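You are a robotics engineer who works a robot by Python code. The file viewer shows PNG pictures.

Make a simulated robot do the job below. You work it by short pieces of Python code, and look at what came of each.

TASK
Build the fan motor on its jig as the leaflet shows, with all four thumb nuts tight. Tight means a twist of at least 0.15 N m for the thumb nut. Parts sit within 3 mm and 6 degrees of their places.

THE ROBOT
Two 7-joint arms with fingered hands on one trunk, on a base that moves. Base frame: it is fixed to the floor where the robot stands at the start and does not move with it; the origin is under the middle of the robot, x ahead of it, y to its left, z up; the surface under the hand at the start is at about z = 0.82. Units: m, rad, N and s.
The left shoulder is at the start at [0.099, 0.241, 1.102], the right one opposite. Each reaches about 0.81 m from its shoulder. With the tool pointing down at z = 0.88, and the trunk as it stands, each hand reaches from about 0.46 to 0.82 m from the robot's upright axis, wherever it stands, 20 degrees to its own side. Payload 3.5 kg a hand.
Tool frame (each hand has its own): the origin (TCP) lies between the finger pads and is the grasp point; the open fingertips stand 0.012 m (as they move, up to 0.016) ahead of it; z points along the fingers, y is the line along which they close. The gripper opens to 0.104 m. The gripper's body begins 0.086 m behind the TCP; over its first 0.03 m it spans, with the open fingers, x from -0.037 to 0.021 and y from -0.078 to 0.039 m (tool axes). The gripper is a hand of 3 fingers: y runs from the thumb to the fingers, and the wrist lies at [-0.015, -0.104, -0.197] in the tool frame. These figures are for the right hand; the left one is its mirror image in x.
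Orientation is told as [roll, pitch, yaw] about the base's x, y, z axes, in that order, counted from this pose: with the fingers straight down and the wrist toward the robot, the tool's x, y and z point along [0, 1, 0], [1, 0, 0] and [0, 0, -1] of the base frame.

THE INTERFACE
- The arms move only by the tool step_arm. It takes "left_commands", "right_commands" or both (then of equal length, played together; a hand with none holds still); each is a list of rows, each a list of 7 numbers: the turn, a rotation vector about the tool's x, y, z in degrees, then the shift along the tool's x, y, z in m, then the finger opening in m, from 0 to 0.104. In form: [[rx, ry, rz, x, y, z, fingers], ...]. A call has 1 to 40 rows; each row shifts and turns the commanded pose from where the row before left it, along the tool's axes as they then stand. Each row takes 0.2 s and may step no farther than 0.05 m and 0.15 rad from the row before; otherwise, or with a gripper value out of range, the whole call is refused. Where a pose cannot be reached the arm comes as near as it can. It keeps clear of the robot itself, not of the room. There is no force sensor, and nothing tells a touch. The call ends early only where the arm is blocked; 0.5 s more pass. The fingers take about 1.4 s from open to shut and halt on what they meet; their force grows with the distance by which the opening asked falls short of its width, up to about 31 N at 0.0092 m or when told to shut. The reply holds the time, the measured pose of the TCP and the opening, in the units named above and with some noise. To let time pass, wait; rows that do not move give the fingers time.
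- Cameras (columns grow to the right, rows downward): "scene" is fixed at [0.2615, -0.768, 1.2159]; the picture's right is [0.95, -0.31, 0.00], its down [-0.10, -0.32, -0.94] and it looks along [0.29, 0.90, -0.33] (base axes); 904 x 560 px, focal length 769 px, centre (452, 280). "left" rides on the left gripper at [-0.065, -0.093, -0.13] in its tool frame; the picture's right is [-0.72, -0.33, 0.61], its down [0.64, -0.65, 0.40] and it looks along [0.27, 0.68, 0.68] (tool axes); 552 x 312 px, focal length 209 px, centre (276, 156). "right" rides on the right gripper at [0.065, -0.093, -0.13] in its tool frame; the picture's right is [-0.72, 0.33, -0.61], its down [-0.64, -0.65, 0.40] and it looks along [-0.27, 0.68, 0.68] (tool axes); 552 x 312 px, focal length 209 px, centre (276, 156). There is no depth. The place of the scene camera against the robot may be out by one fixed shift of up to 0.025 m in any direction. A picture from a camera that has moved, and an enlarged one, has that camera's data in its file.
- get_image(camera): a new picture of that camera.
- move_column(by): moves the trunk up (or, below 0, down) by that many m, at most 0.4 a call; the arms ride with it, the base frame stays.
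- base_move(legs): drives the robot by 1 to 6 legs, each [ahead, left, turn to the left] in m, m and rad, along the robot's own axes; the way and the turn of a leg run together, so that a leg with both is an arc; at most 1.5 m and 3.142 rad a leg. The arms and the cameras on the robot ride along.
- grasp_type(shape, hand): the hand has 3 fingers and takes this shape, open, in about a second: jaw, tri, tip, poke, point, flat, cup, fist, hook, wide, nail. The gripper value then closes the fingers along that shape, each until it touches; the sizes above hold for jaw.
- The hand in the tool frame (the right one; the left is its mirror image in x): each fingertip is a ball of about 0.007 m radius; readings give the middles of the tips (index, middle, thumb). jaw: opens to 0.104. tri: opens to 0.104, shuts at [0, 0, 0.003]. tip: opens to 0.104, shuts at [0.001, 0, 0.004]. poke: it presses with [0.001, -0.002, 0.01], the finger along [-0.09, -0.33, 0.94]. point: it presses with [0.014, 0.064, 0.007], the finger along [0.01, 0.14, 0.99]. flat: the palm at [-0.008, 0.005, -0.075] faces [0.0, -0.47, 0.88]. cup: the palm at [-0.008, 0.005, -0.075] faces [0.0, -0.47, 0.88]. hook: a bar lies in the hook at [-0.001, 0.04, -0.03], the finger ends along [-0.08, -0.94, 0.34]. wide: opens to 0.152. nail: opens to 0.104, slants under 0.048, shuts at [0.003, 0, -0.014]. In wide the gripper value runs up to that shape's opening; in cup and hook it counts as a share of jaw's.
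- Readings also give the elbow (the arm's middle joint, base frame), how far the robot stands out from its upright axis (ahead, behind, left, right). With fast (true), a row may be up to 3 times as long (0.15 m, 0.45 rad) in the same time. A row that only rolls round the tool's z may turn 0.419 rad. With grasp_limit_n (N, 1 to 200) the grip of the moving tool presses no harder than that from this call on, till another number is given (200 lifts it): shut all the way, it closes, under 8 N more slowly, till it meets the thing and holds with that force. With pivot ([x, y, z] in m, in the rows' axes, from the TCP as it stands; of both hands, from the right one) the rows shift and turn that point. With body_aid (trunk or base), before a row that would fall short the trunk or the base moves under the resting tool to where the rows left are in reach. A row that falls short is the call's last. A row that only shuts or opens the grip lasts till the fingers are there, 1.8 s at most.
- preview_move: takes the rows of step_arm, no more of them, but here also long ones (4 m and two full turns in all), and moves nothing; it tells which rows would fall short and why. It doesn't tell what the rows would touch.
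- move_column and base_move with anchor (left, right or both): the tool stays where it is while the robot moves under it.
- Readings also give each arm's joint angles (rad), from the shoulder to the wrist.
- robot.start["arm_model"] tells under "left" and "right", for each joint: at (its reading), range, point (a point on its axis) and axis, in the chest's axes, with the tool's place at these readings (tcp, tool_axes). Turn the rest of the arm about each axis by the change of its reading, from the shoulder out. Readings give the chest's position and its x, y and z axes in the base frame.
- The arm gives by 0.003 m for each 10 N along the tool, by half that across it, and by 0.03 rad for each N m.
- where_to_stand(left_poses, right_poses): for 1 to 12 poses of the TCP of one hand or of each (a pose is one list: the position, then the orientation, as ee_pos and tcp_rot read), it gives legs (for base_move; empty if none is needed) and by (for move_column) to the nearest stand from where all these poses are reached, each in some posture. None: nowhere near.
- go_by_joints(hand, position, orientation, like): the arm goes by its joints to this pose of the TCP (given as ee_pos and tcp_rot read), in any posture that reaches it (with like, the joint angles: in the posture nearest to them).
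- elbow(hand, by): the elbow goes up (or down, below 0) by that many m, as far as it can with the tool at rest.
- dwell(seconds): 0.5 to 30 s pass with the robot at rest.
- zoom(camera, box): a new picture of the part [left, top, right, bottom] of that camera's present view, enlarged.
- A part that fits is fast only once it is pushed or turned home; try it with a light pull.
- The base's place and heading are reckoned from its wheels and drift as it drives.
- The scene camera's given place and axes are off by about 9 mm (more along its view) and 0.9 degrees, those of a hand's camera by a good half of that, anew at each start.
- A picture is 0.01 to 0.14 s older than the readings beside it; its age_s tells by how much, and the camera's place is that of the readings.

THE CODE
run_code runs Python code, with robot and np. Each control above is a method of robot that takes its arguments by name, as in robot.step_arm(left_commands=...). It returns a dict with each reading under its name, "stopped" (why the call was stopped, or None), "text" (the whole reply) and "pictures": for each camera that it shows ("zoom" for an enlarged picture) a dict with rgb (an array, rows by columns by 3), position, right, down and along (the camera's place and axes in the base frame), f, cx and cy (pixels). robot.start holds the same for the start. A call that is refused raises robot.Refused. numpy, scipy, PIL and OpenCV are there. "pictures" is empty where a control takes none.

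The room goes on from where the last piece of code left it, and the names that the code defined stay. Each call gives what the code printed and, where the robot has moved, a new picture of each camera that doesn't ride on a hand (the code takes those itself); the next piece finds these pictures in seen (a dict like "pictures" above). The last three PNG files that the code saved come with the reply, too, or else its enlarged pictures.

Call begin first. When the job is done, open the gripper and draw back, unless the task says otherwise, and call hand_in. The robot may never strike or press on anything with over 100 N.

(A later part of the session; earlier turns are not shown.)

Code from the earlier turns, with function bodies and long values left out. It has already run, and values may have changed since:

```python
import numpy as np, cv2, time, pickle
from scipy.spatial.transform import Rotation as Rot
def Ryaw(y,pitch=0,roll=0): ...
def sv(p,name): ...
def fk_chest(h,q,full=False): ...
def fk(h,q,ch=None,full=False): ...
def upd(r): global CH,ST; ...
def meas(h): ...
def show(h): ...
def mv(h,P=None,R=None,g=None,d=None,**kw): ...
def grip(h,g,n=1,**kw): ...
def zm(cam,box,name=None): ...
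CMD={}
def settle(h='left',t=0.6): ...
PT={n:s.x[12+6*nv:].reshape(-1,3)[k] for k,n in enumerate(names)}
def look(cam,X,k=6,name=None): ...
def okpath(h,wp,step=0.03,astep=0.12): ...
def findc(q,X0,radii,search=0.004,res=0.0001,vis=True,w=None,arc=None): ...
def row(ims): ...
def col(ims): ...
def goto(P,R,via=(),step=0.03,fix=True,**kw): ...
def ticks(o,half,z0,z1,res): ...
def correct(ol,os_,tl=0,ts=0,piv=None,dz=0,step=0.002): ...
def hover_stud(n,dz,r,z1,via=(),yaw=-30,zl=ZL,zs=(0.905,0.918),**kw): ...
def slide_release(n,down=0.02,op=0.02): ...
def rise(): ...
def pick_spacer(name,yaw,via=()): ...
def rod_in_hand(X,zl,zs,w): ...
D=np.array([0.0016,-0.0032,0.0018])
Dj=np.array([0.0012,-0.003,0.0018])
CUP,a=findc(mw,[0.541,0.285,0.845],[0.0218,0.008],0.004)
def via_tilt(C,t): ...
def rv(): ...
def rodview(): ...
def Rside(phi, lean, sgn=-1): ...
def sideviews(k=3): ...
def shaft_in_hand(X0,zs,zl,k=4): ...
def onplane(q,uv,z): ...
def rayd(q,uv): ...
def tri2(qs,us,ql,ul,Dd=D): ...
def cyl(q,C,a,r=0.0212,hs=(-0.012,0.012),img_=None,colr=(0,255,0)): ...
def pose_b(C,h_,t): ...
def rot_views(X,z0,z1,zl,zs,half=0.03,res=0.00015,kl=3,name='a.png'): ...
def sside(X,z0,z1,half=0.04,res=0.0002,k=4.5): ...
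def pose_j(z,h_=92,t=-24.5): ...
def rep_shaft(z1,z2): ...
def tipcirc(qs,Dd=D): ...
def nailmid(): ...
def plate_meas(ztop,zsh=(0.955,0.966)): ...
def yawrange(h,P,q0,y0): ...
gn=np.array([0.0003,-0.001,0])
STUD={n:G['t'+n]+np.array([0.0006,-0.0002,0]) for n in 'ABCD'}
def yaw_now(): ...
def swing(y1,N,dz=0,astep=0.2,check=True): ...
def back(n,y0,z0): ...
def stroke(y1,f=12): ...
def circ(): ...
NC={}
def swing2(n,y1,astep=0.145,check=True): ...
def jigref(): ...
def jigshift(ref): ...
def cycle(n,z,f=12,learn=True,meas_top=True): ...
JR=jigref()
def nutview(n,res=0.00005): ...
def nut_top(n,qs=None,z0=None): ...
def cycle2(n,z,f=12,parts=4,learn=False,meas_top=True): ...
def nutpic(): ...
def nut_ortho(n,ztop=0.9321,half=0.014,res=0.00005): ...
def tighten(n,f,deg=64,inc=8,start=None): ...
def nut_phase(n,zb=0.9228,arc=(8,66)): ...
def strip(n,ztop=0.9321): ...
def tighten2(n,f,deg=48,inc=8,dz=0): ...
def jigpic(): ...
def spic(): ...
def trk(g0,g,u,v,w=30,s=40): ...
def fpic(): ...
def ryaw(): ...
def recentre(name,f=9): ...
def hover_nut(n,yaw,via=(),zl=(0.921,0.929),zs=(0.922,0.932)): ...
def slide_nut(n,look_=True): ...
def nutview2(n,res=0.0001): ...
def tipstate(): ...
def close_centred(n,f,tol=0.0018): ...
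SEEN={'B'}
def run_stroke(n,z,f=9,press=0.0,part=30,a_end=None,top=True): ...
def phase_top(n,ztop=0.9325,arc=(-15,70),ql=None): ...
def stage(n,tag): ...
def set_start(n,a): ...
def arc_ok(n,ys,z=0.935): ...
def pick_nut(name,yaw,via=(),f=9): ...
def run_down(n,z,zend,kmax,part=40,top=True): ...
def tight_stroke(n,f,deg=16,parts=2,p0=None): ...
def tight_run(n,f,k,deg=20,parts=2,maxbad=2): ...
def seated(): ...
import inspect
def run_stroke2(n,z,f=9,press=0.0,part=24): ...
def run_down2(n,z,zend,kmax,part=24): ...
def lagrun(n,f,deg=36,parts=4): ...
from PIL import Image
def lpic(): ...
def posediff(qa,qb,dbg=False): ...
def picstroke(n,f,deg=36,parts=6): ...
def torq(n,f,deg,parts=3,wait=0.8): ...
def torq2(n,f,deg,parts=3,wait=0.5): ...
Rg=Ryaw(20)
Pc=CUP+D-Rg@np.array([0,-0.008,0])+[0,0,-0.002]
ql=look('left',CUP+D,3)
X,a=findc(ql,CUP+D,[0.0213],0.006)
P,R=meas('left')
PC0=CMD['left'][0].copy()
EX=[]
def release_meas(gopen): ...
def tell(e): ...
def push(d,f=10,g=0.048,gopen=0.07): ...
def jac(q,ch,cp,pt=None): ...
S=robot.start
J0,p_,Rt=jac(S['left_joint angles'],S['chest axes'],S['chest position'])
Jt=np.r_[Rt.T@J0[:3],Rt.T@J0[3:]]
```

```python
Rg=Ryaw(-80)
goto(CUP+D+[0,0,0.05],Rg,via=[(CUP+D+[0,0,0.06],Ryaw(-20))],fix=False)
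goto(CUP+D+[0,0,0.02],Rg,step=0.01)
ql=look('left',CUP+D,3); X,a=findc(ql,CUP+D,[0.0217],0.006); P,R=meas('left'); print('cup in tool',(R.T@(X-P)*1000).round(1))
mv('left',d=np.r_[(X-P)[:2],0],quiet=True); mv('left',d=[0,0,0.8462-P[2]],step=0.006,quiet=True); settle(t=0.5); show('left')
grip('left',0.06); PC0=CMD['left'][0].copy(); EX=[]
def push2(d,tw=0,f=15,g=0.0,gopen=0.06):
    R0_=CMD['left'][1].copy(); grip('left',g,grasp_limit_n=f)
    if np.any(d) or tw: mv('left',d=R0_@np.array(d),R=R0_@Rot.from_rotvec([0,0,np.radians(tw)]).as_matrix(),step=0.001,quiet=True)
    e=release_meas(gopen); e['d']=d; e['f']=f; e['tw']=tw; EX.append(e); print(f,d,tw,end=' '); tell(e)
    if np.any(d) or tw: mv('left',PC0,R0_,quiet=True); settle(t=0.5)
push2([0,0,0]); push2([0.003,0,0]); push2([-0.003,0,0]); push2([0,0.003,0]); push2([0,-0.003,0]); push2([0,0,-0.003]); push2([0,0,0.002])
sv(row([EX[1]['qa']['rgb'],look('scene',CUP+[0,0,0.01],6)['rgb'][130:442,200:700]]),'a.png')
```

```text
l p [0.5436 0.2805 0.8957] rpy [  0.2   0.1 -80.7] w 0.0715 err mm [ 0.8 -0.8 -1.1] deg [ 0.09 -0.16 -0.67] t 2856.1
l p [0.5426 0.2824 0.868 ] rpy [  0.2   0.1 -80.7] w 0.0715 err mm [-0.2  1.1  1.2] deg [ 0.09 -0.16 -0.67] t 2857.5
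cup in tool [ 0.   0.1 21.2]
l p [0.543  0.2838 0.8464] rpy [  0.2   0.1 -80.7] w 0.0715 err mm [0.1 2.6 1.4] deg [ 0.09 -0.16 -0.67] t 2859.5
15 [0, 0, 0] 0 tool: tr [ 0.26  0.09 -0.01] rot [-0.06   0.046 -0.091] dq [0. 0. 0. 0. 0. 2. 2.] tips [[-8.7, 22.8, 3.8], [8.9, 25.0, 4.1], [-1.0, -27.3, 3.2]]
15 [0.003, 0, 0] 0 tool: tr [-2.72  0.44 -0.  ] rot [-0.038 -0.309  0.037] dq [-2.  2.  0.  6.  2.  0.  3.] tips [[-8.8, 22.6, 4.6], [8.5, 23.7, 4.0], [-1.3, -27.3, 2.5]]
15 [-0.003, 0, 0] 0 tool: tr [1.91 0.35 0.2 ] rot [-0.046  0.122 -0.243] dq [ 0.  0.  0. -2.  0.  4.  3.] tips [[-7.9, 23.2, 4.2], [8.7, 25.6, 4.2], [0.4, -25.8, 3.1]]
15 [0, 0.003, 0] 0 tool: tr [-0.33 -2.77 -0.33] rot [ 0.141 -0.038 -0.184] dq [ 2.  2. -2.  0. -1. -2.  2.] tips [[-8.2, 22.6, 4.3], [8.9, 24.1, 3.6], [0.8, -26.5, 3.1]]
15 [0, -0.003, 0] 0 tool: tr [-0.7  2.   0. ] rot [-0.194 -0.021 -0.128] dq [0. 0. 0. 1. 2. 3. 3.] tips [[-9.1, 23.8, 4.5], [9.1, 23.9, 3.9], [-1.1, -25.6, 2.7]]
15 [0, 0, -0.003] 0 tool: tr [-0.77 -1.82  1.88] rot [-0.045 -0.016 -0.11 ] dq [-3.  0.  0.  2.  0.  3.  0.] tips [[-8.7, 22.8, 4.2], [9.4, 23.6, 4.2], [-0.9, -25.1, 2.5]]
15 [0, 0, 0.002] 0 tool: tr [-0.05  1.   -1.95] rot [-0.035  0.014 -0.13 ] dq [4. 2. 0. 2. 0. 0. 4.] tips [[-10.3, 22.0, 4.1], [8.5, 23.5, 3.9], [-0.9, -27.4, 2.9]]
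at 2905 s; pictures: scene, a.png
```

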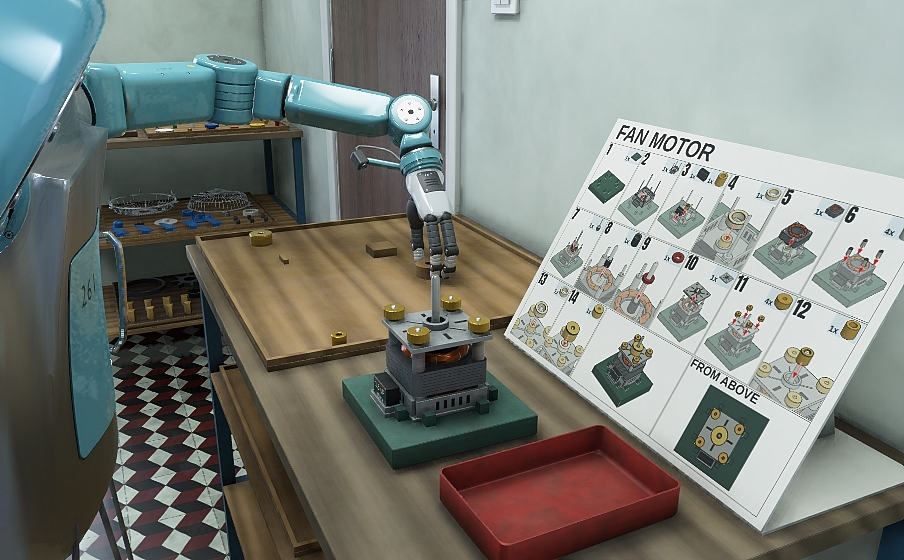

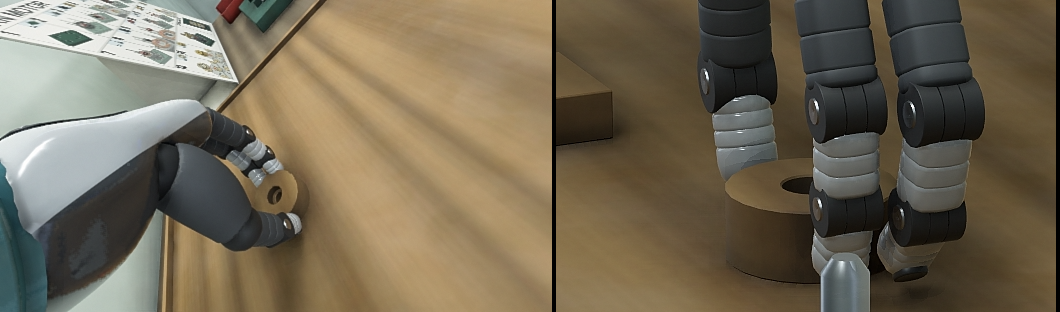

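```python
for tw in (2,5,8): push2([0,0,0],tw=tw,f=20)
push2([0,0,0],tw=-5,f=20)
def push3(tw,f,gopen=0.06):
    R0_=CMD['left'][1].copy(); grip('left',0.0,grasp_limit_n=f); k=int(np.ceil(abs(tw)/8))
    for i in range(1,k+1):
        mv('left',PC0,R0_@Rot.from_rotvec([0,0,np.radians(tw*i/k)]).as_matrix(),quiet=True); print('lag %.2f'%(ryaw()-yaw_now()),(np.array(ST['left_fingertips'])[:,:2]*1000).round(1).tolist())
    e=release_meas(gopen); e['d']=[0,0,0]; e['f']=f; e['tw']=tw; EX.append(e); print(f,tw,end=' '); tell(e)
    mv('left',PC0,R0_,quiet=True); settle(t=0.5)
push3(16,20); push3(16,10)
```

```text
20 [0, 0, 0] 2 tool: tr [ 0.29 -1.41  0.13] rot [-0.049  0.002 -0.273] dq [0. 2. 0. 1. 2. 3. 3.] tips [[-8.8, 22.9, 3.9], [9.4, 24.0, 4.0], [-0.8, -25.4, 2.7]]
20 [0, 0, 0] 5 tool: tr [-0.33 -1.62  1.15] rot [-0.011  0.033 -0.457] dq [ 0.  2. -2.  4. -2.  5.  5.] tips [[-8.6, 22.1, 4.1], [10.1, 22.9, 3.8], [-2.5, -26.0, 3.1]]
20 [0, 0, 0] 8 tool: tr [-0.18 -1.05 -0.12] rot [ 0.029 -0.044 -0.603] dq [ 0.  4.  0.  4. -1.  7. 10.] tips [[-8.8, 22.9, 3.9], [8.9, 22.0, 4.2], [-2.8, -27.1, 2.8]]
20 [0, 0, 0] -5 tool: tr [-1.11  0.08  0.93] rot [-0.003 -0.13   0.214] dq [-1.  2.  0.  2.  0.  0. -2.] tips [[-8.9, 22.3, 4.3], [9.3, 23.6, 4.0], [0.8, -25.8, 2.6]]
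lag -0.18 [[-9.7, 21.9], [9.6, 22.1], [-3.7, -27.0]]
lag -0.09 [[-9.7, 21.9], [9.3, 21.2], [-0.1, -25.1]]
20 16 tool: tr [2.25 0.2  0.  ] rot [-0.081  0.208 -0.573] dq [0. 0. 2. 1. 0. 9. 5.] tips [[-9.7, 21.9, 4.5], [9.3, 21.2, 4.6], [-0.1, -25.1, 3.4]]
lag -0.18 [[-9.2, 23.2], [9.0, 23.2], [-2.4, -26.9]]
lag -0.14 [[-9.2, 23.2], [9.0, 22.2], [-0.9, -26.2]]
10 16 tool: tr [ 1.21 -0.53 -0.25] rot [-0.     0.127 -0.278] dq [2. 2. 0. 2. 0. 6. 3.] tips [[-9.2, 23.2, 3.9], [9.0, 22.2, 3.5], [-0.9, -26.2, 2.9]]
at 2948 s; pictures: scene
```

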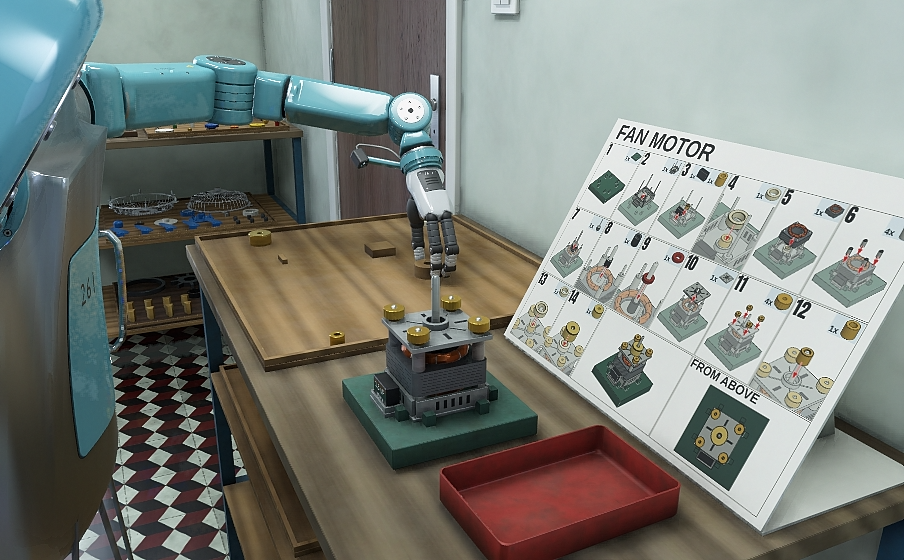

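```python
EXfull=list(EX); EX=[]
grip('left',0.078); R0_=CMD['left'][1].copy()
mv('left',d=R0_@np.array([0,0.012,0]),step=0.004,quiet=True); settle(t=0.5); PC0=CMD['left'][0].copy()
def push4(d,g=0.058,f=25,gopen=0.078):
    grip('left',g,grasp_limit_n=f)
    if np.any(d): mv('left',d=R0_@np.array(d),step=0.002,quiet=True)
    e=release_meas(gopen); e['d']=d; e['g']=g; EX.append(e); print(g,d,end=' '); tell(e)
    if np.any(d): mv('left',PC0,R0_,quiet=True); settle(t=0.5)
push4([0,0,0],0.063); push4([0,0,0],0.058); push4([0,0,0],0.054)
for d in ([0.002,0,0],[-0.002,0,0],[0.004,0,0],[-0.004,0,0],[0,0,-0.003],[0,0,0.002]): push4(d,0.056)
```

```text
0.063 [0, 0, 0] tool: tr [0.03 0.01 0.02] rot [-0.007  0.006  0.002] dq [0. 0. 0. 0. 0. 0. 0.] tips [[-9.1, 37.5, 3.4], [8.8, 37.8, 3.9], [0.2, -40.3, 3.5]]
0.058 [0, 0, 0] tool: tr [-0.01 -0.02 -0.02] rot [-0.003  0.001 -0.013] dq [0. 0. 0. 0. 0. 0. 0.] tips [[-9.2, 35.7, 3.8], [8.7, 35.7, 3.9], [0.2, -37.6, 3.0]]
0.054 [0, 0, 0] tool: tr [ 0.16  0.13 -0.05] rot [0.004 0.008 0.02 ] dq [0. 0. 0. 0. 0. 0. 0.] tips [[-7.4, 33.9, 4.3], [9.4, 34.6, 4.4], [0.7, -34.5, 2.9]]
0.056 [0.002, 0, 0] tool: tr [ 0.03 -0.03 -0.05] rot [ 0.015 -0.011  0.018] dq [0. 0. 0. 0. 0. 0. 0.] tips [[-8.8, 35.0, 3.9], [9.2, 34.9, 3.7], [-0.5, -36.2, 3.0]]
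0.056 [-0.002, 0, 0] tool: tr [ 0.08 -0.03 -0.06] rot [-0.004  0.006 -0.007] dq [0. 2. 0. 0. 0. 0. 0.] tips [[-8.4, 34.6, 4.4], [9.2, 34.5, 3.3], [0.5, -35.0, 3.1]]
0.056 [0.004, 0, 0] tool: tr [0.   0.03 0.02] rot [ 0.006 -0.008  0.02 ] dq [0. 0. 0. 0. 0. 0. 0.] tips [[-9.1, 34.6, 3.6], [8.5, 34.6, 4.0], [-0.4, -35.4, 2.8]]
0.056 [-0.004, 0, 0] tool: tr [0.03 0.09 0.04] rot [-0.007  0.006  0.001] dq [0. 0. 0. 0. 0. 0. 0.] tips [[-9.0, 34.3, 4.2], [9.0, 34.9, 4.0], [0.1, -36.3, 2.4]]
0.056 [0, 0, -0.003] tool: tr [-0.02 -0.05 -0.04] rot [-0.001 -0.002 -0.01 ] dq [0. 0. 0. 0. 0. 0. 0.] tips [[-9.4, 35.0, 4.0], [9.0, 34.7, 3.9], [0.1, -36.3, 3.1]]
0.056 [0, 0, 0.002] tool: tr [-0.1  -0.08  0.01] rot [-0.002  0.001 -0.014] dq [0. 0. 0. 0. 0. 0. 0.] tips [[-7.8, 35.1, 3.5], [9.4, 34.9, 3.9], [-0.3, -36.3, 3.3]]
at 2994 s; pictures: scene
```

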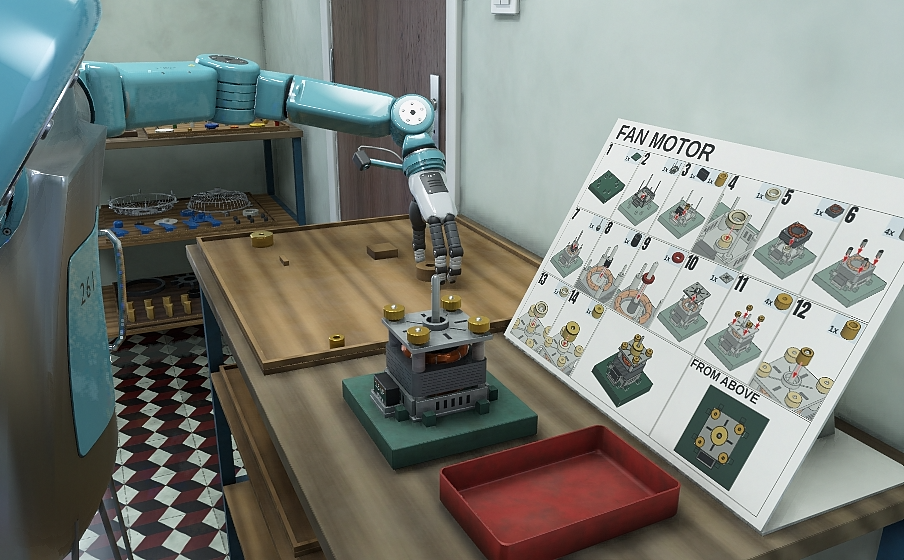

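```python
mv('left',d=[0,0,0.06],step=0.01,quiet=True); settle(t=0.5)
for nm_,X0_,rad in (('cup',CUP,[0.0215]),('b2',PT['b2'],[0.009]),('cap',PT['cap'],[0.0185]),('f2',PT['f2'],[0.016])):
    q=look('scene',X0_,6); X,a=findc(q,X0_,rad,0.02); print(nm_,np.round((X-X0_)*1000,1))
ql=look('left',CUP+D,3); X,a=findc(ql,CUP+D,[0.0217],0.02); print('cup by hand cam',np.round((X-CUP-D)*1000,1))
s0=np.asarray(robot.start['pictures']['scene']['rgb']); s1=np.asarray(robot.get_image(camera='scene')['pictures']['scene']['rgb'])
box=(slice(190,400),slice(170,560))
A_=cv2.resize(s0[box].astype(np.uint8),None,fx=2.5,fy=2.5,interpolation=cv2.INTER_CUBIC); B_=cv2.resize(s1[box].astype(np.uint8),None,fx=2.5,fy=2.5,interpolation=cv2.INTER_CUBIC)
sv(col([A_,B_]),'a.png')
```

```text
cup [-0.5 -9.6  0. ]
b2 [-2.4 -7.9  0. ]
cap [ 2.1 -7.4  0. ]
f2 [ 10.2 -10.5   0. ]
cup by hand cam [-1.7 -7.7  0. ]
at 2996 s; pictures: scene, a.png
```

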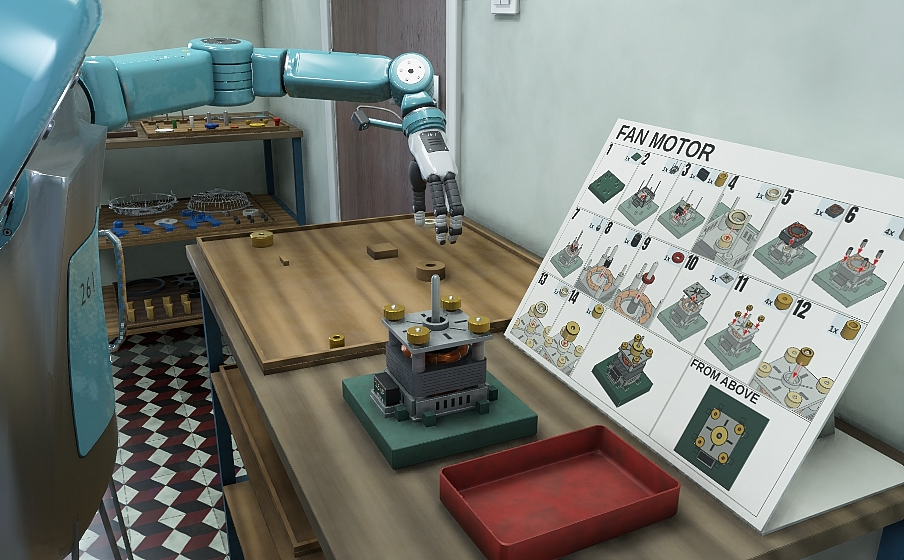

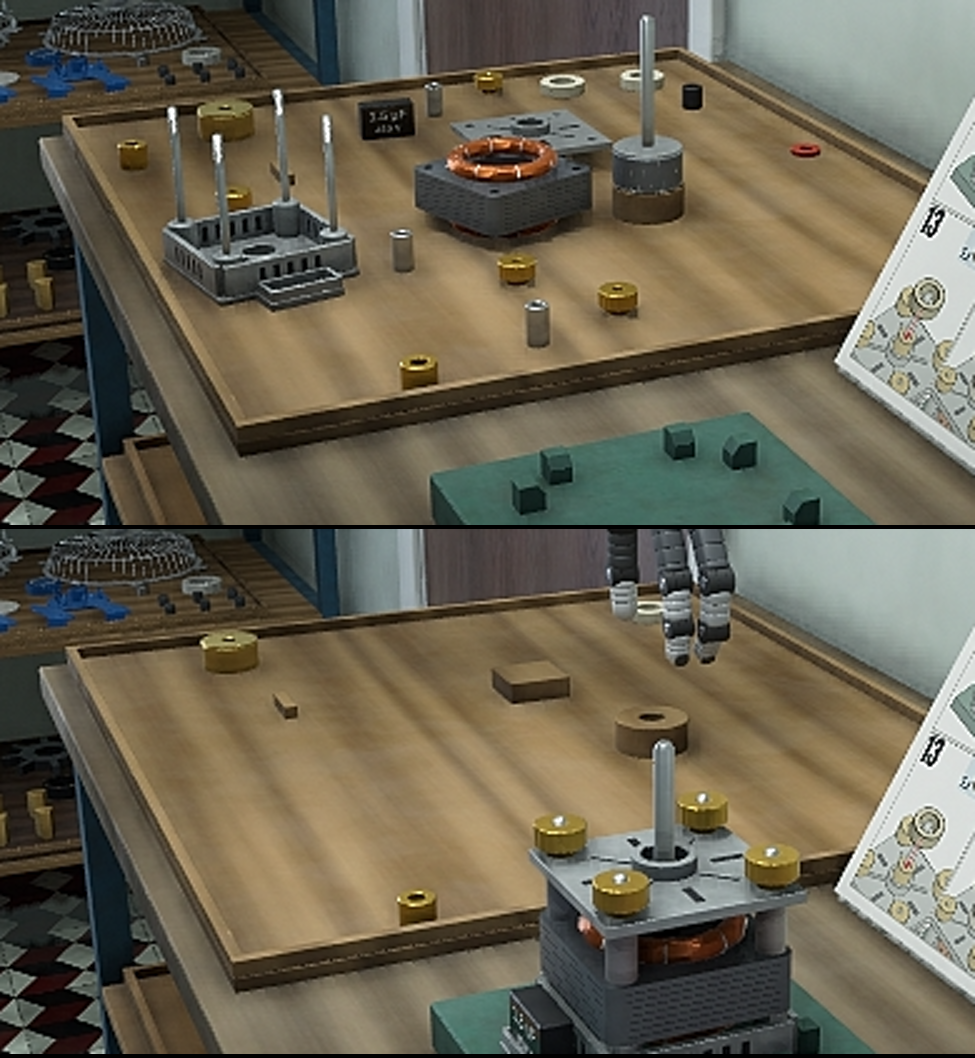

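```python
for k_,d_ in (('b2',[-0.0024,-0.0075,0]),('cap',[0.002,-0.0065,0]),('f2',[0.002,-0.009,0])): PT[k_]=PT[k_]+np.array(d_)
CUP=CUP+[-0.001,-0.008,0]
rows_=[]
for e in EXfull:
    J,p,Rt=jac(e['j2'],e['ch'],e['cp'],pt=None); e['J']=J; pr=J@(e['j1']-e['j2'])
    print(e['d'],e['tw'],'cam',e['tr'].round(2),e['rot'].round(2),'| enc',(pr[:3]*1000).round(2),np.degrees(pr[3:]).round(2),'dch',np.abs(e['dch']).max().round(4))
print((EXfull[0]['J']).round(3))
```

```text
[0, 0, 0] 0 cam [ 0.27 -0.05  0.01] [-0.05 -0.06  0.09] | enc [ 0.37 -0.09  0.05] [-0.03 -0.02  0.16] dch 0.0001
[0.003, 0, 0] 0 cam [-2.6  -0.91  0.  ] [-0.09  0.3  -0.04] | enc [-1.87 -1.28 -0.74] [-0.17  0.28 -0.07] dch 0.0004
[-0.003, 0, 0] 0 cam [ 1.95 -0.02 -0.2 ] [-0.02 -0.13  0.24] | enc [1.14 0.44 0.1 ] [-0.03 -0.09  0.38] dch 0.0004
[0, 0.003, 0] 0 cam [-0.81  2.67  0.33] [0.13 0.06 0.18] | enc [-0.48  1.47  0.16] [0.13 0.12 0.13] dch 0.0004
[0, -0.003, 0] 0 cam [-0.34 -2.09 -0.  ] [-0.19 -0.01  0.13] | enc [ 0.3  -0.8   0.26] [-0.16  0.    0.2 ] dch 0.0004
[0, 0, -0.003] 0 cam [-1.08  1.66 -1.88] [-0.05  0.01  0.11] | enc [-0.47 -0.69 -1.39] [-0.04  0.05 -0.01] dch 0.0002
[0, 0, 0.002] 0 cam [ 0.12 -0.99  1.95] [-0.03 -0.02  0.13] | enc [0.4  0.28 1.94] [-0.04 -0.08  0.19] dch 0.0003
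[0, 0, 0] 2 cam [ 0.09  1.44 -0.13] [-0.05 -0.01  0.27] | enc [0.18 0.16 0.26] [-0.15  0.    0.32] dch 0.0005
[0, 0, 0] 5 cam [-0.47  1.59 -1.15] [-0.01 -0.03  0.46] | enc [-0.23  0.24 -0.79] [0.1  0.02 0.27] dch 0.0002
[0, 0, 0] 8 cam [-0.22  1.04  0.12] [0.03 0.05 0.6 ] | enc [0.3  0.64 0.01] [-0.02  0.03  0.69] dch 0.0002
[0, 0, 0] -5 cam [-1.05 -0.37 -0.93] [-0.04  0.12 -0.21] | enc [-0.7   0.38 -0.5 ] [ 0.    0.   -0.09] dch 0.0002
[0, 0, 0] 16 cam [ 2.22 -0.43 -0.  ] [-0.1  -0.2   0.57] | enc [ 1.99 -0.92  0.5 ] [-0.1  -0.31  0.49] dch 0.0005
[0, 0, 0] 16 cam [1.26 0.4  0.25] [-0.01 -0.13  0.28] | enc [1.27 0.2  0.89] [-0.03 -0.27  0.35] dch 0.0006
[[ 0.257 -0.064  0.203 -0.179 -0.039  0.219 -0.033]
 [ 0.     0.487 -0.144 -0.307 -0.185 -0.026 -0.018]
 [ 0.478  0.002  0.342  0.     0.098  0.017  0.009]
 [ 0.     0.036 -0.604 -0.155 -0.94  -0.141 -0.1  ]
 [-1.    -0.    -0.797  0.09   0.292 -0.803  0.593]
 [-0.     0.999  0.022 -0.984  0.175  0.578  0.799]]
at 2996 s; pictures: none, as the robot has not moved
```

```python
def at_nut(n,a0,a1,via=(),zread=0.9345):
    Rg=Ryaw(a0); X0=np.r_[STUD[n][:2],0.9325]+Dj
    goto(X0+[0,0,0.08]-Rg@gn,Rg,via=via,fix=False); grip('left',0.029)
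    goto(X0+[0,0,0.022]-Rg@gn,Rg,step=0.012)
    ql=look('left',X0,6); X,a=findc(ql,X0,[0.0098],0.005); P,R=meas('left'); dd=X-(P+R@gn); print('nut-grip mm',(dd*1000).round(1),'nut-X0',((X-X0)*1000).round(1))
    mv('left',d=[dd[0],dd[1],0],quiet=True); mv('left',d=[0,0,zread-P[2]],step=0.005,quiet=True); settle(t=0.5)
    e=zread-meas('left')[0][2]
    if abs(e)>0.001: mv('left',d=[0,0,e*0.7],quiet=True); settle(t=0.5)
    P,R=CMD['left']; N=P+R@gn; NC[n]=[a0,a1,N.copy(),N.copy()]; SEEN.discard(n); show('left')
    return a
grip('left',0.029)
mv('left',d=[0,0,0.11],quiet=True)
a=at_nut('B',-20,-60,via=[(np.array([0.48,0.1,1.03]),Ryaw(-50))])
sv(row([a,stage('B','at')]),'a.png')
```

```text
l p [ 0.407  -0.1467  1.0118] rpy [  0.5  -0.1 -20.8] w 0.0279 err mm [-5.6  6.4 -2.5] deg [ 0.44 -0.29 -0.8 ] t 3003.2
l p [ 0.4119 -0.1525  0.9574] rpy [  0.5  -0.1 -20.8] w 0.0279 err mm [-0.7  0.6  1.1] deg [ 0.44 -0.29 -0.8 ] t 3005.4
nut-grip mm [ -0.3  -3.3 -23.1] nut-X0 [-1.  -2.7  0. ]
l p [ 0.4133 -0.1574  0.9349] rpy [  0.5  -0.1 -20.8] w 0.0279 err mm [ 0.9 -1.   1.5] deg [ 0.44 -0.29 -0.8 ] t 3007.9
at [ -9.   21.7   3.9   9.4  20.3   4.   -0.3 -22.1   3.3] [ 0.4133 -0.1574  0.9349] w 0.0279 yaw -0.80
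at 3008 s; pictures: scene, a.png
```

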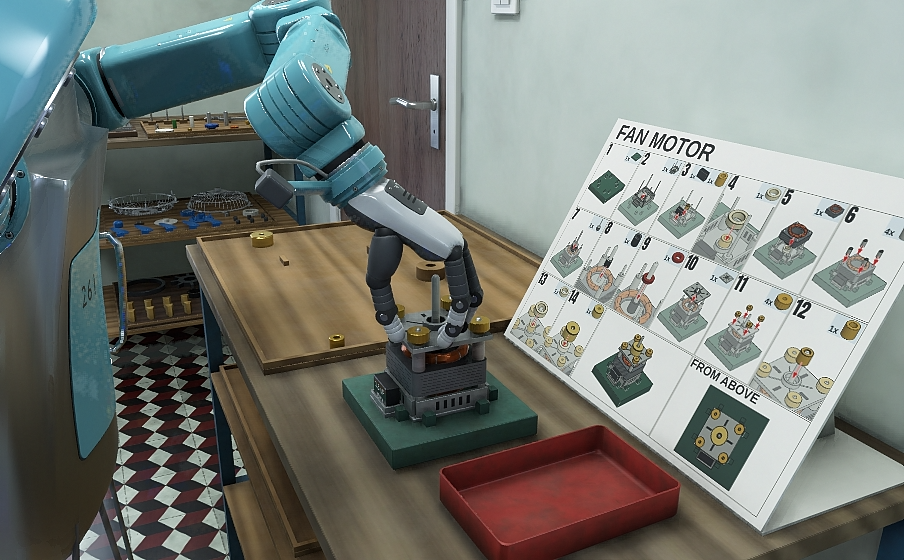

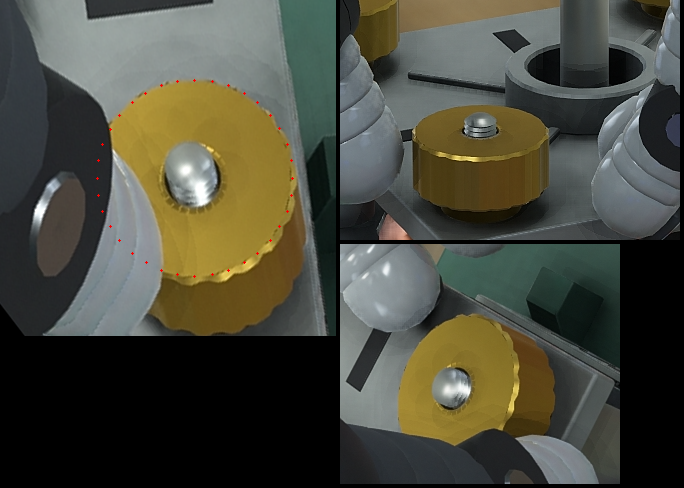

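```python
def motpic(): return cv2.cvtColor(np.asarray(zm('scene',[365,262,515,355])['rgb']).astype(np.uint8),cv2.COLOR_RGB2GRAY)
def motshift(g0,g1,pts=((424,100),)):
    out=[]
    for u,v in pts:
        t=g0[v-30:v+30,u-25:u+25]; s=g1[max(v-70,0):v+70,u-95:u+95]; r=cv2.matchTemplate(s,t,cv2.TM_CCOEFF_NORMED); j,i=np.unravel_index(r.argmax(),r.shape)
        out.append((round((i-70)*0.155,1),round((j-(v-30-max(v-70,0)))*0.155,1),round(float(r.max()),2)))
    return out
def tstroke(n,f,deg=36,parts=4,p0=None,pics=None):
    a0,a1,N0,N1=NC[n]
    if p0 is None: p0=phase_top(n)
    c0=close_centred(n,f,tol=0.0015); bad=False; th=[]
    if pics is not None: pics.append(jigpic())
    for i in range(1,parts+1):
        swing2(n,a0-deg*i/parts,check=False); s=tipstate(); th.append(round(float(s[1])*1000,1))
        if pics is not None: pics.append(jigpic())
        if ST['stopped'] or abs(s[0])>0.006 or abs(s[1])>0.0055 or s[2]<0.0225: bad=True; break
    c1=circ()-gn; P=meas('left')[0]
    grip('left',0.029)
    if pics is not None: pics.append(jigpic())
    swing2(n,a0+1,check=False); swing2(n,a0,check=False); settle(t=0.5); p1=phase_top(n)
    N0[:2]+=0.3*(Ryaw(a0)@c0)[:2]; N1[:2]+=0.3*(Ryaw(a0)@c0)[:2]; d=(p0[0]-p1[0]+3)%20-3
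    print('%s f %d turned %s q %s c0 %s c1 %s thumb %s state %s z %.4f'%(n,f,np.round(d,1),p1[1],np.round(c0[:2]*1000,1),np.round(c1[:2]*1000,1),th,np.round(np.array(s)*1000,1),P[2]),'CUT at %d'%i if bad else '')
    return d,p1,bad
pics=[]; d,p1,bad=tstroke('B',20,pics=pics)
print(pics[0].shape)
sv(col([row([np.asarray(p_)[:520,60:560] for p_ in pics[:3]]),row([np.asarray(p_)[:520,60:560] for p_ in pics[3:]])]),'a.png')
```

```text
[regrip [ 1.5 -2.8]][regrip [ 3.3 -1.2]][regrip [1.9 1.2]]B f 20 turned [6.9 6.7] q [1.6 2. ] c0 [-1.5 -0.5] c1 [-1.7 -0.8] thumb [-0.5, -3.2, -3.2, -3.2] state [-0.8 -3.2 26.2] z 0.9347 
(560, 610, 3)
at 3028 s; pictures: scene, a.png
```

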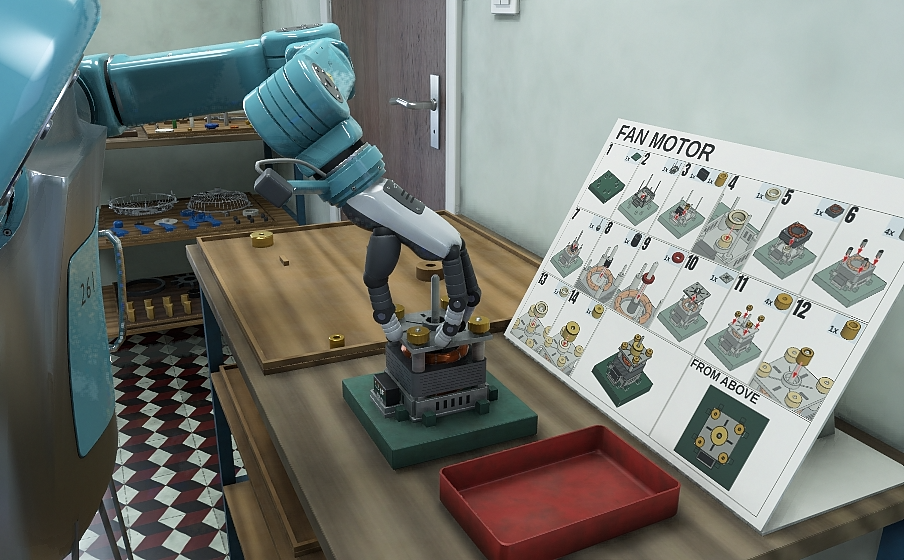

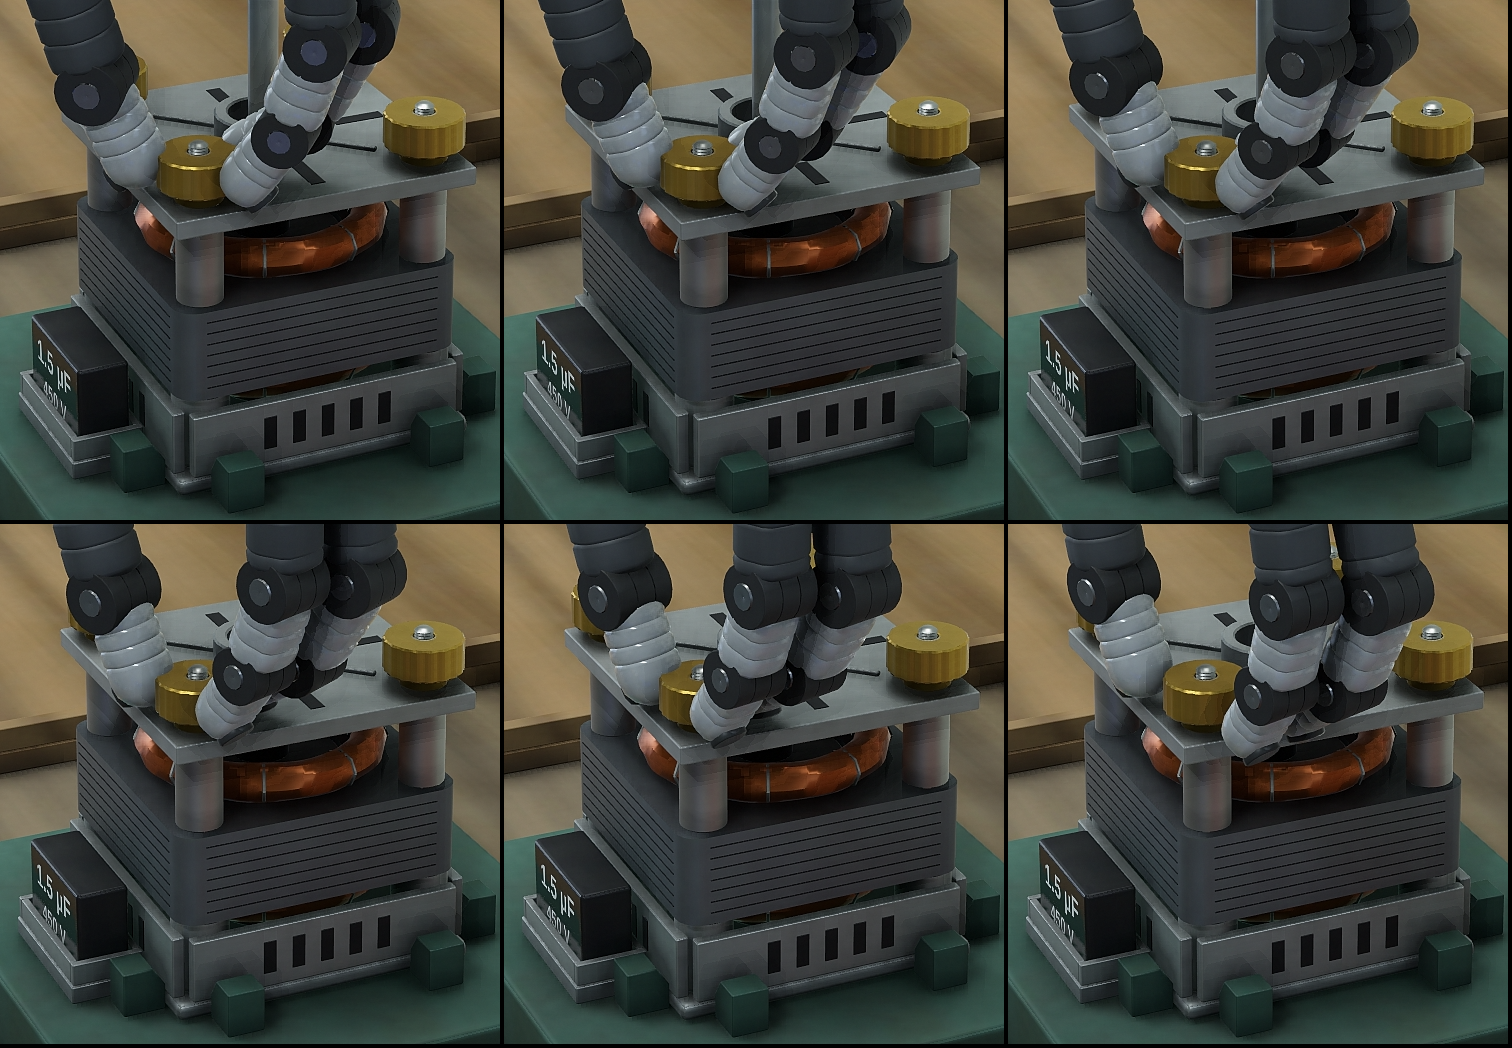

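```python
def trun(n,f,k,deg=36,parts=4,stall=3):
    p=phase_top(n); ims=[p[2]]; ds=[]; nb=0
    for i in range(k):
        d,p,bad=tstroke(n,f,deg=deg,parts=parts,p0=p); ims.append(p[2]); ds.append(d[1] if p[1][1]>=p[1][0] else d[0]); nb+=bad
        if bad and not seated(): print('NOT SEATED'); break
        if nb>=3: break
        if len(ds)>=stall and max(np.abs(ds[-stall:]))<2.0: print('stalled'); break
    sv(row(ims[-10:]),'a.png'); print('sum',round(sum(ds),1),'top',np.round(nut_top(n,z0=0.9325)[:2],5),'jig',jigshift(JR),'seated',seated())
trun('B',20,9)
```

```text
B f 20 turned [0.1 0.4] q [2.  2.1] c0 [-0.1  0.1] c1 [ 3.1 -1.2] thumb [-1.8, -3.4, -1.8, -1.1] state [ 5.3 -1.1 25.5] z 0.9343 
B f 20 turned [0.1 0.2] q [2.1 2.6] c0 [-0.3 -0.8] c1 [-0.5 -0. ] thumb [-3.3] state [-0.7 -3.3 20.8] z 0.9333 CUT at 1
[regrip [1.5 0.3]][regrip [-1.7 -0.1]]B f 20 turned [ 0.3 -0. ] q [2.3 2.4] c0 [-0.3  0.6] c1 [ 1.3 -0.2] thumb [-1.8, -0.6, 0.0, -0.9] state [ 3.  -0.9 25.4] z 0.9324 
stalled
sum 0.5 top [ 0.9318 -0.0004] jig [(1, 1), (0, 0)] seated True
at 3061 s; pictures: scene, a.png
```

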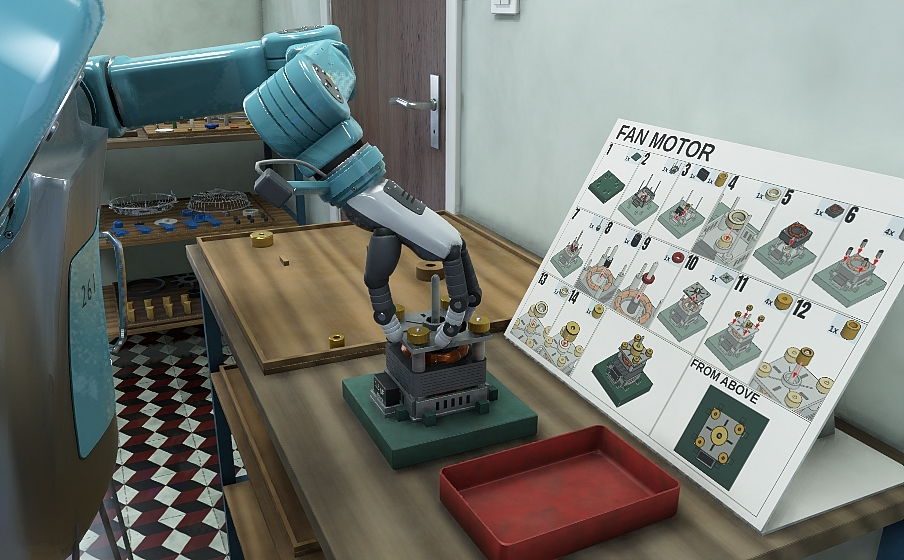

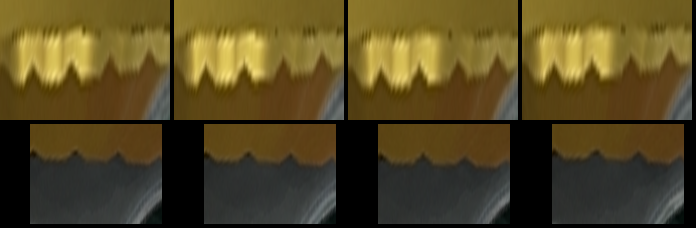

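```python
gn0=gn.copy(); gn=np.array([-0.002,-0.001,0.0])
NC['B'][2][2]+=0.001; NC['B'][3][2]+=0.001
swing2('B',-19); swing2('B',-20); settle(t=0.5); show('left')
trun('B',20,6,stall=5)
```

```text
l p [ 0.4132 -0.1516  0.935 ] rpy [  0.2  -0.1 -20.8] w 0.029 err mm [ 0.5 -1.8  0.6] deg [ 0.19 -0.13 -0.8 ] t 3062.3
B f 20 turned [8.  8.7] q [1.9 2.9] c0 [ 0.6 -0.9] c1 [-0.7 -1. ] thumb [0.5, -1.5, -3.1, -3.1] state [-2.7 -3.1 25.1] z 0.9344 
B f 20 turned [ 0.1 -0.5] q [1.9 2.5] c0 [ 0.1 -1.2] c1 [ 0.  -0.4] thumb [-1.5, 0.1, -1.6, -2.0] state [-5.5 -2.  26. ] z 0.9343 
B f 20 turned [0.1 0.8] q [1.8 2.6] c0 [-0.4 -0.1] c1 [-1.4 -0.4] thumb [-2.2, -0.8, -1.4] state [-6.3 -1.4 24.9] z 0.9340 CUT at 3
B f 20 turned [ 0.4 -0.3] q [1.9 3. ] c0 [ 0.6 -0.6] c1 [-1.2 -0. ] thumb [-0.8, 0.8, 0.2] state [-6.8  0.2 25.7] z 0.9345 CUT at 3
B f 20 turned [0.3 1. ] q [1.9 2.9] c0 [0.3 0.8] c1 [-1.5  0.7] thumb [-0.8, -3.6, 1.0, -1.1] state [-6.3 -1.1 25. ] z 0.9336 CUT at 4
sum 9.6 top [ 0.9317 -0.0005] jig [(1, 1), (0, 0)] seated True
at 3106 s; pictures: scene, a.png
```

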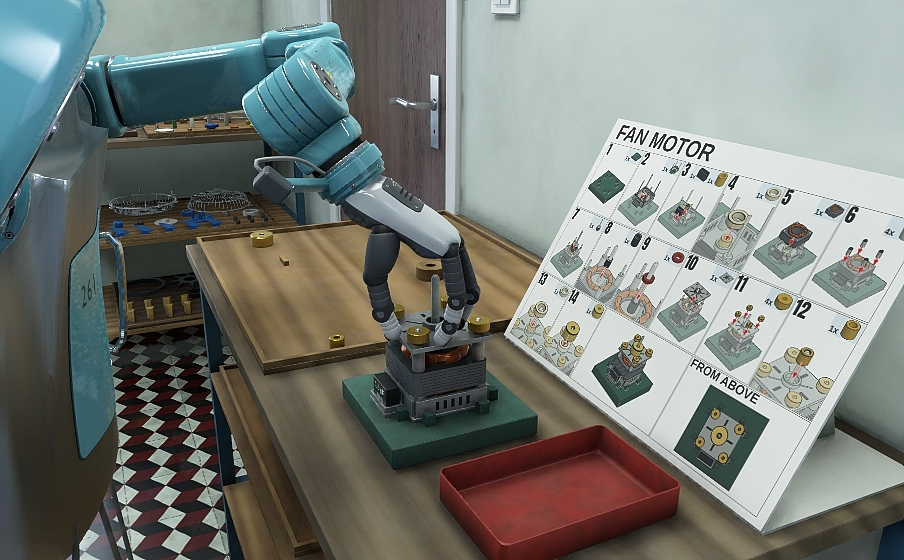

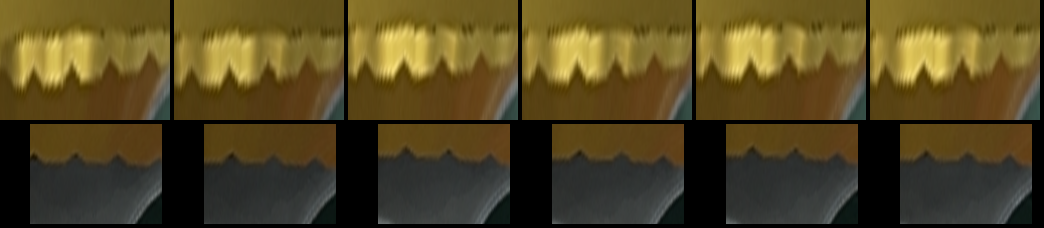

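```python
gn=np.array([-0.001,-0.001,0.0])
swing2('B',-19); swing2('B',-20); settle(t=0.5)
trun('B',25,5,deg=30,parts=4,stall=5)
```

```text
[regrip [2.1 0.4]]B f 25 turned [ 0.  -0.1] q [1.9 2.5] c0 [-1.  -0.7] c1 [ 2.5 12.2] thumb [-1.5, 1.9, 2.9] state [0.6 2.9 3.5] z 0.9346 CUT at 3
B f 25 turned [2.2 2.3] q [2.  2.9] c0 [1.4 1. ] c1 [3.9 0.1] thumb [-0.9, -3.1, -4.2, -2.4] state [ 2.2 -2.4 24.5] z 0.9342 
B f 25 turned [0.3 0.7] q [2.  2.7] c0 [0.7 1.1] c1 [-2.5  1.7] thumb [-2.3, -4.7, -5.0] state [-6.9 -5.  24.5] z 0.9333 CUT at 3
B f 25 turned [0.2 0.4] q [1.8 2.9] c0 [-0.4  0. ] c1 [0.2 0.1] thumb [-0.5, -3.7, -3.9, -3.3] state [-0.8 -3.3 25.9] z 0.9343 
B f 25 turned [ 0.1 -0.2] q [1.7 3. ] c0 [-1.5 -0.3] c1 [-3.4  0.3] thumb [-1.7, -2.9, 1.4] state [-6.4  1.4 24. ] z 0.9343 CUT at 3
sum 3.0 top [ 0.9318 -0.0005] jig [(1, 1), (0, 0)] seated True
at 3151 s; pictures: scene, a.png
```

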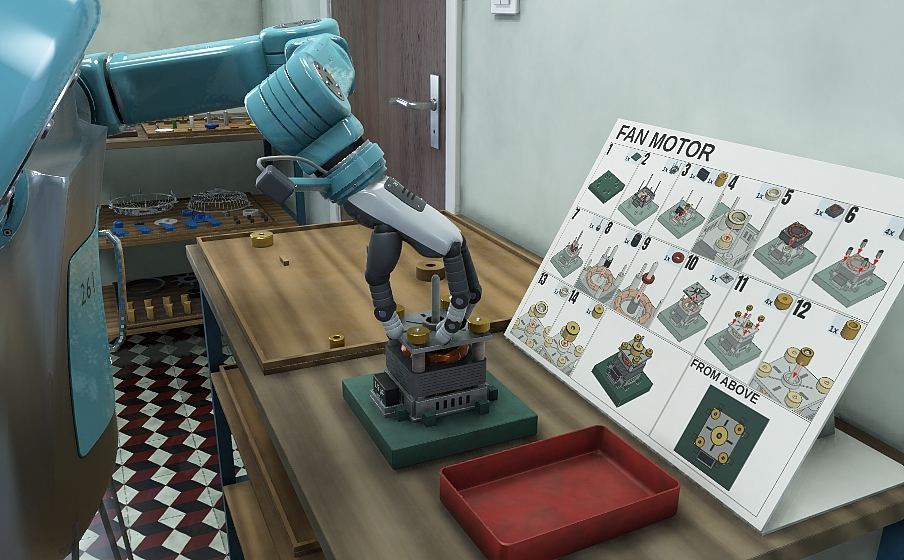

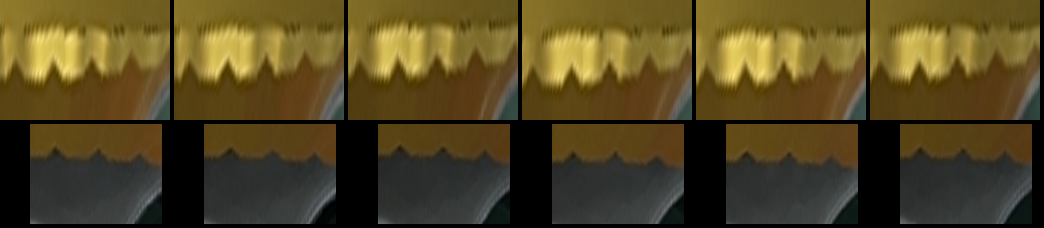

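```python
gn=gn0.copy()
mv('left',d=[0,0,0.075],quiet=True,step=0.01); settle(t=0.5); show('left')
a=np.asarray(zm('scene',[330,265,550,475])['rgb'])
Image.fromarray(a.astype(np.uint8)).save('a.png')
l0=lpic(); Image.fromarray(cv2.resize(np.asarray(l0['rgb']).astype(np.uint8),None,fx=2,fy=2,interpolation=cv2.INTER_CUBIC)).save('b.png')
```

```text
l p [ 0.4135 -0.1499  1.0093] rpy [  0.2  -0.1 -20.5] w 0.0296 err mm [ 0.4 -1.  -0.1] deg [ 0.14 -0.11 -0.51] t 3153.5
at 3154 s; pictures: scene, a.png, b.png
```

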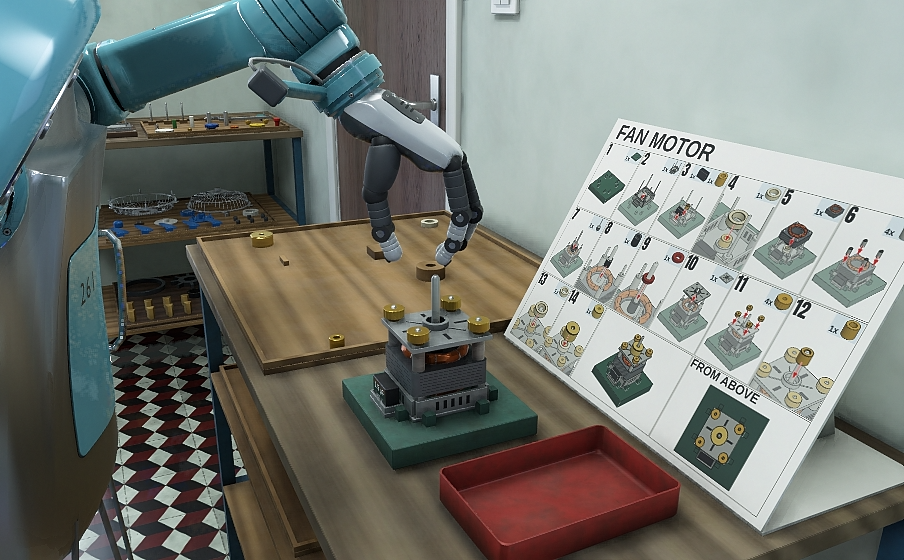

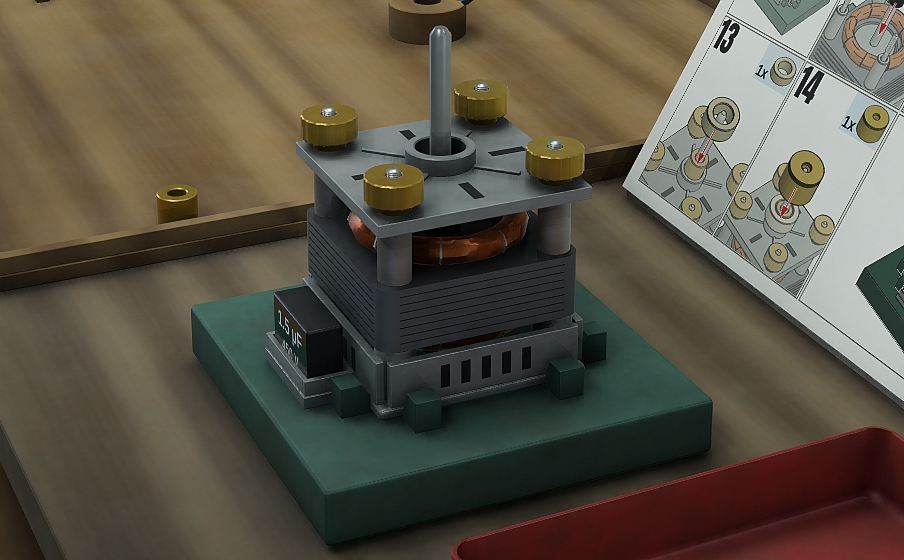

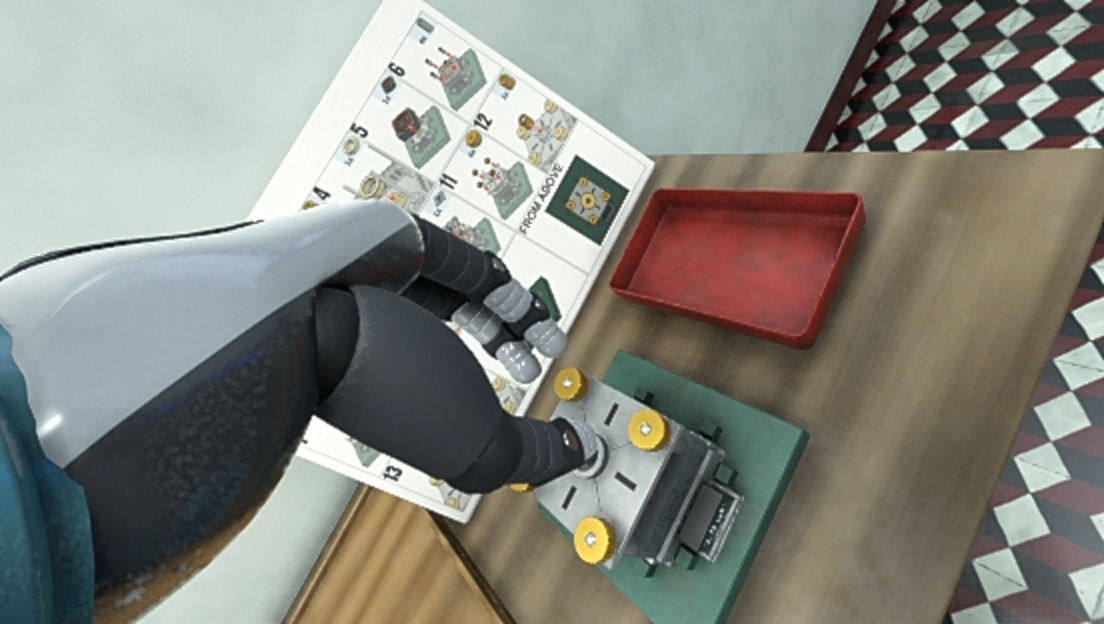

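```python
gn=np.array([-0.001,-0.001,0.0])
a=at_nut('D',-25,-65)
sv(row([a,stage('D','at')]),'b.png')
print(robot.preview_move(left_commands=[[0,0,8,0,0,0,0.029]]*5)['text'][:200])
```

```text
l p [ 0.4708 -0.0844  1.0149] rpy [  0.2   0.  -25.7] w 0.0296 err mm [ 4.4 -1.5  0.6] deg [ 0.16 -0.07 -0.73] t 3155.1
l p [ 0.4662 -0.0838  0.9554] rpy [  0.2   0.  -25.7] w 0.0296 err mm [-2.3  0.2  1.2] deg [ 0.16 -0.07 -0.73] t 3158.3
nut-grip mm [  0.2  -0.3 -21.1] nut-X0 [ 0.  -1.2  0. ]
l p [ 0.4667 -0.085   0.934 ] rpy [  0.2   0.  -25.7] w 0.0296 err mm [-2.  -0.7  0.7] deg [ 0.16 -0.07 -0.73] t 3160.3
at [ -8.   21.1   4.1   9.   21.    4.1  -0.3 -23.3   3.7] [ 0.4667 -0.085   0.934 ] w 0.0296 yaw -0.73
every row is in reach
left fingertips at the last pose, as now bent (base frame): [[0.468, -0.108, 0.93], [0.483, -0.1, 0.93], [0.456, -0.063, 0.931]]
at 3160 s; pictures: scene, b.png
```

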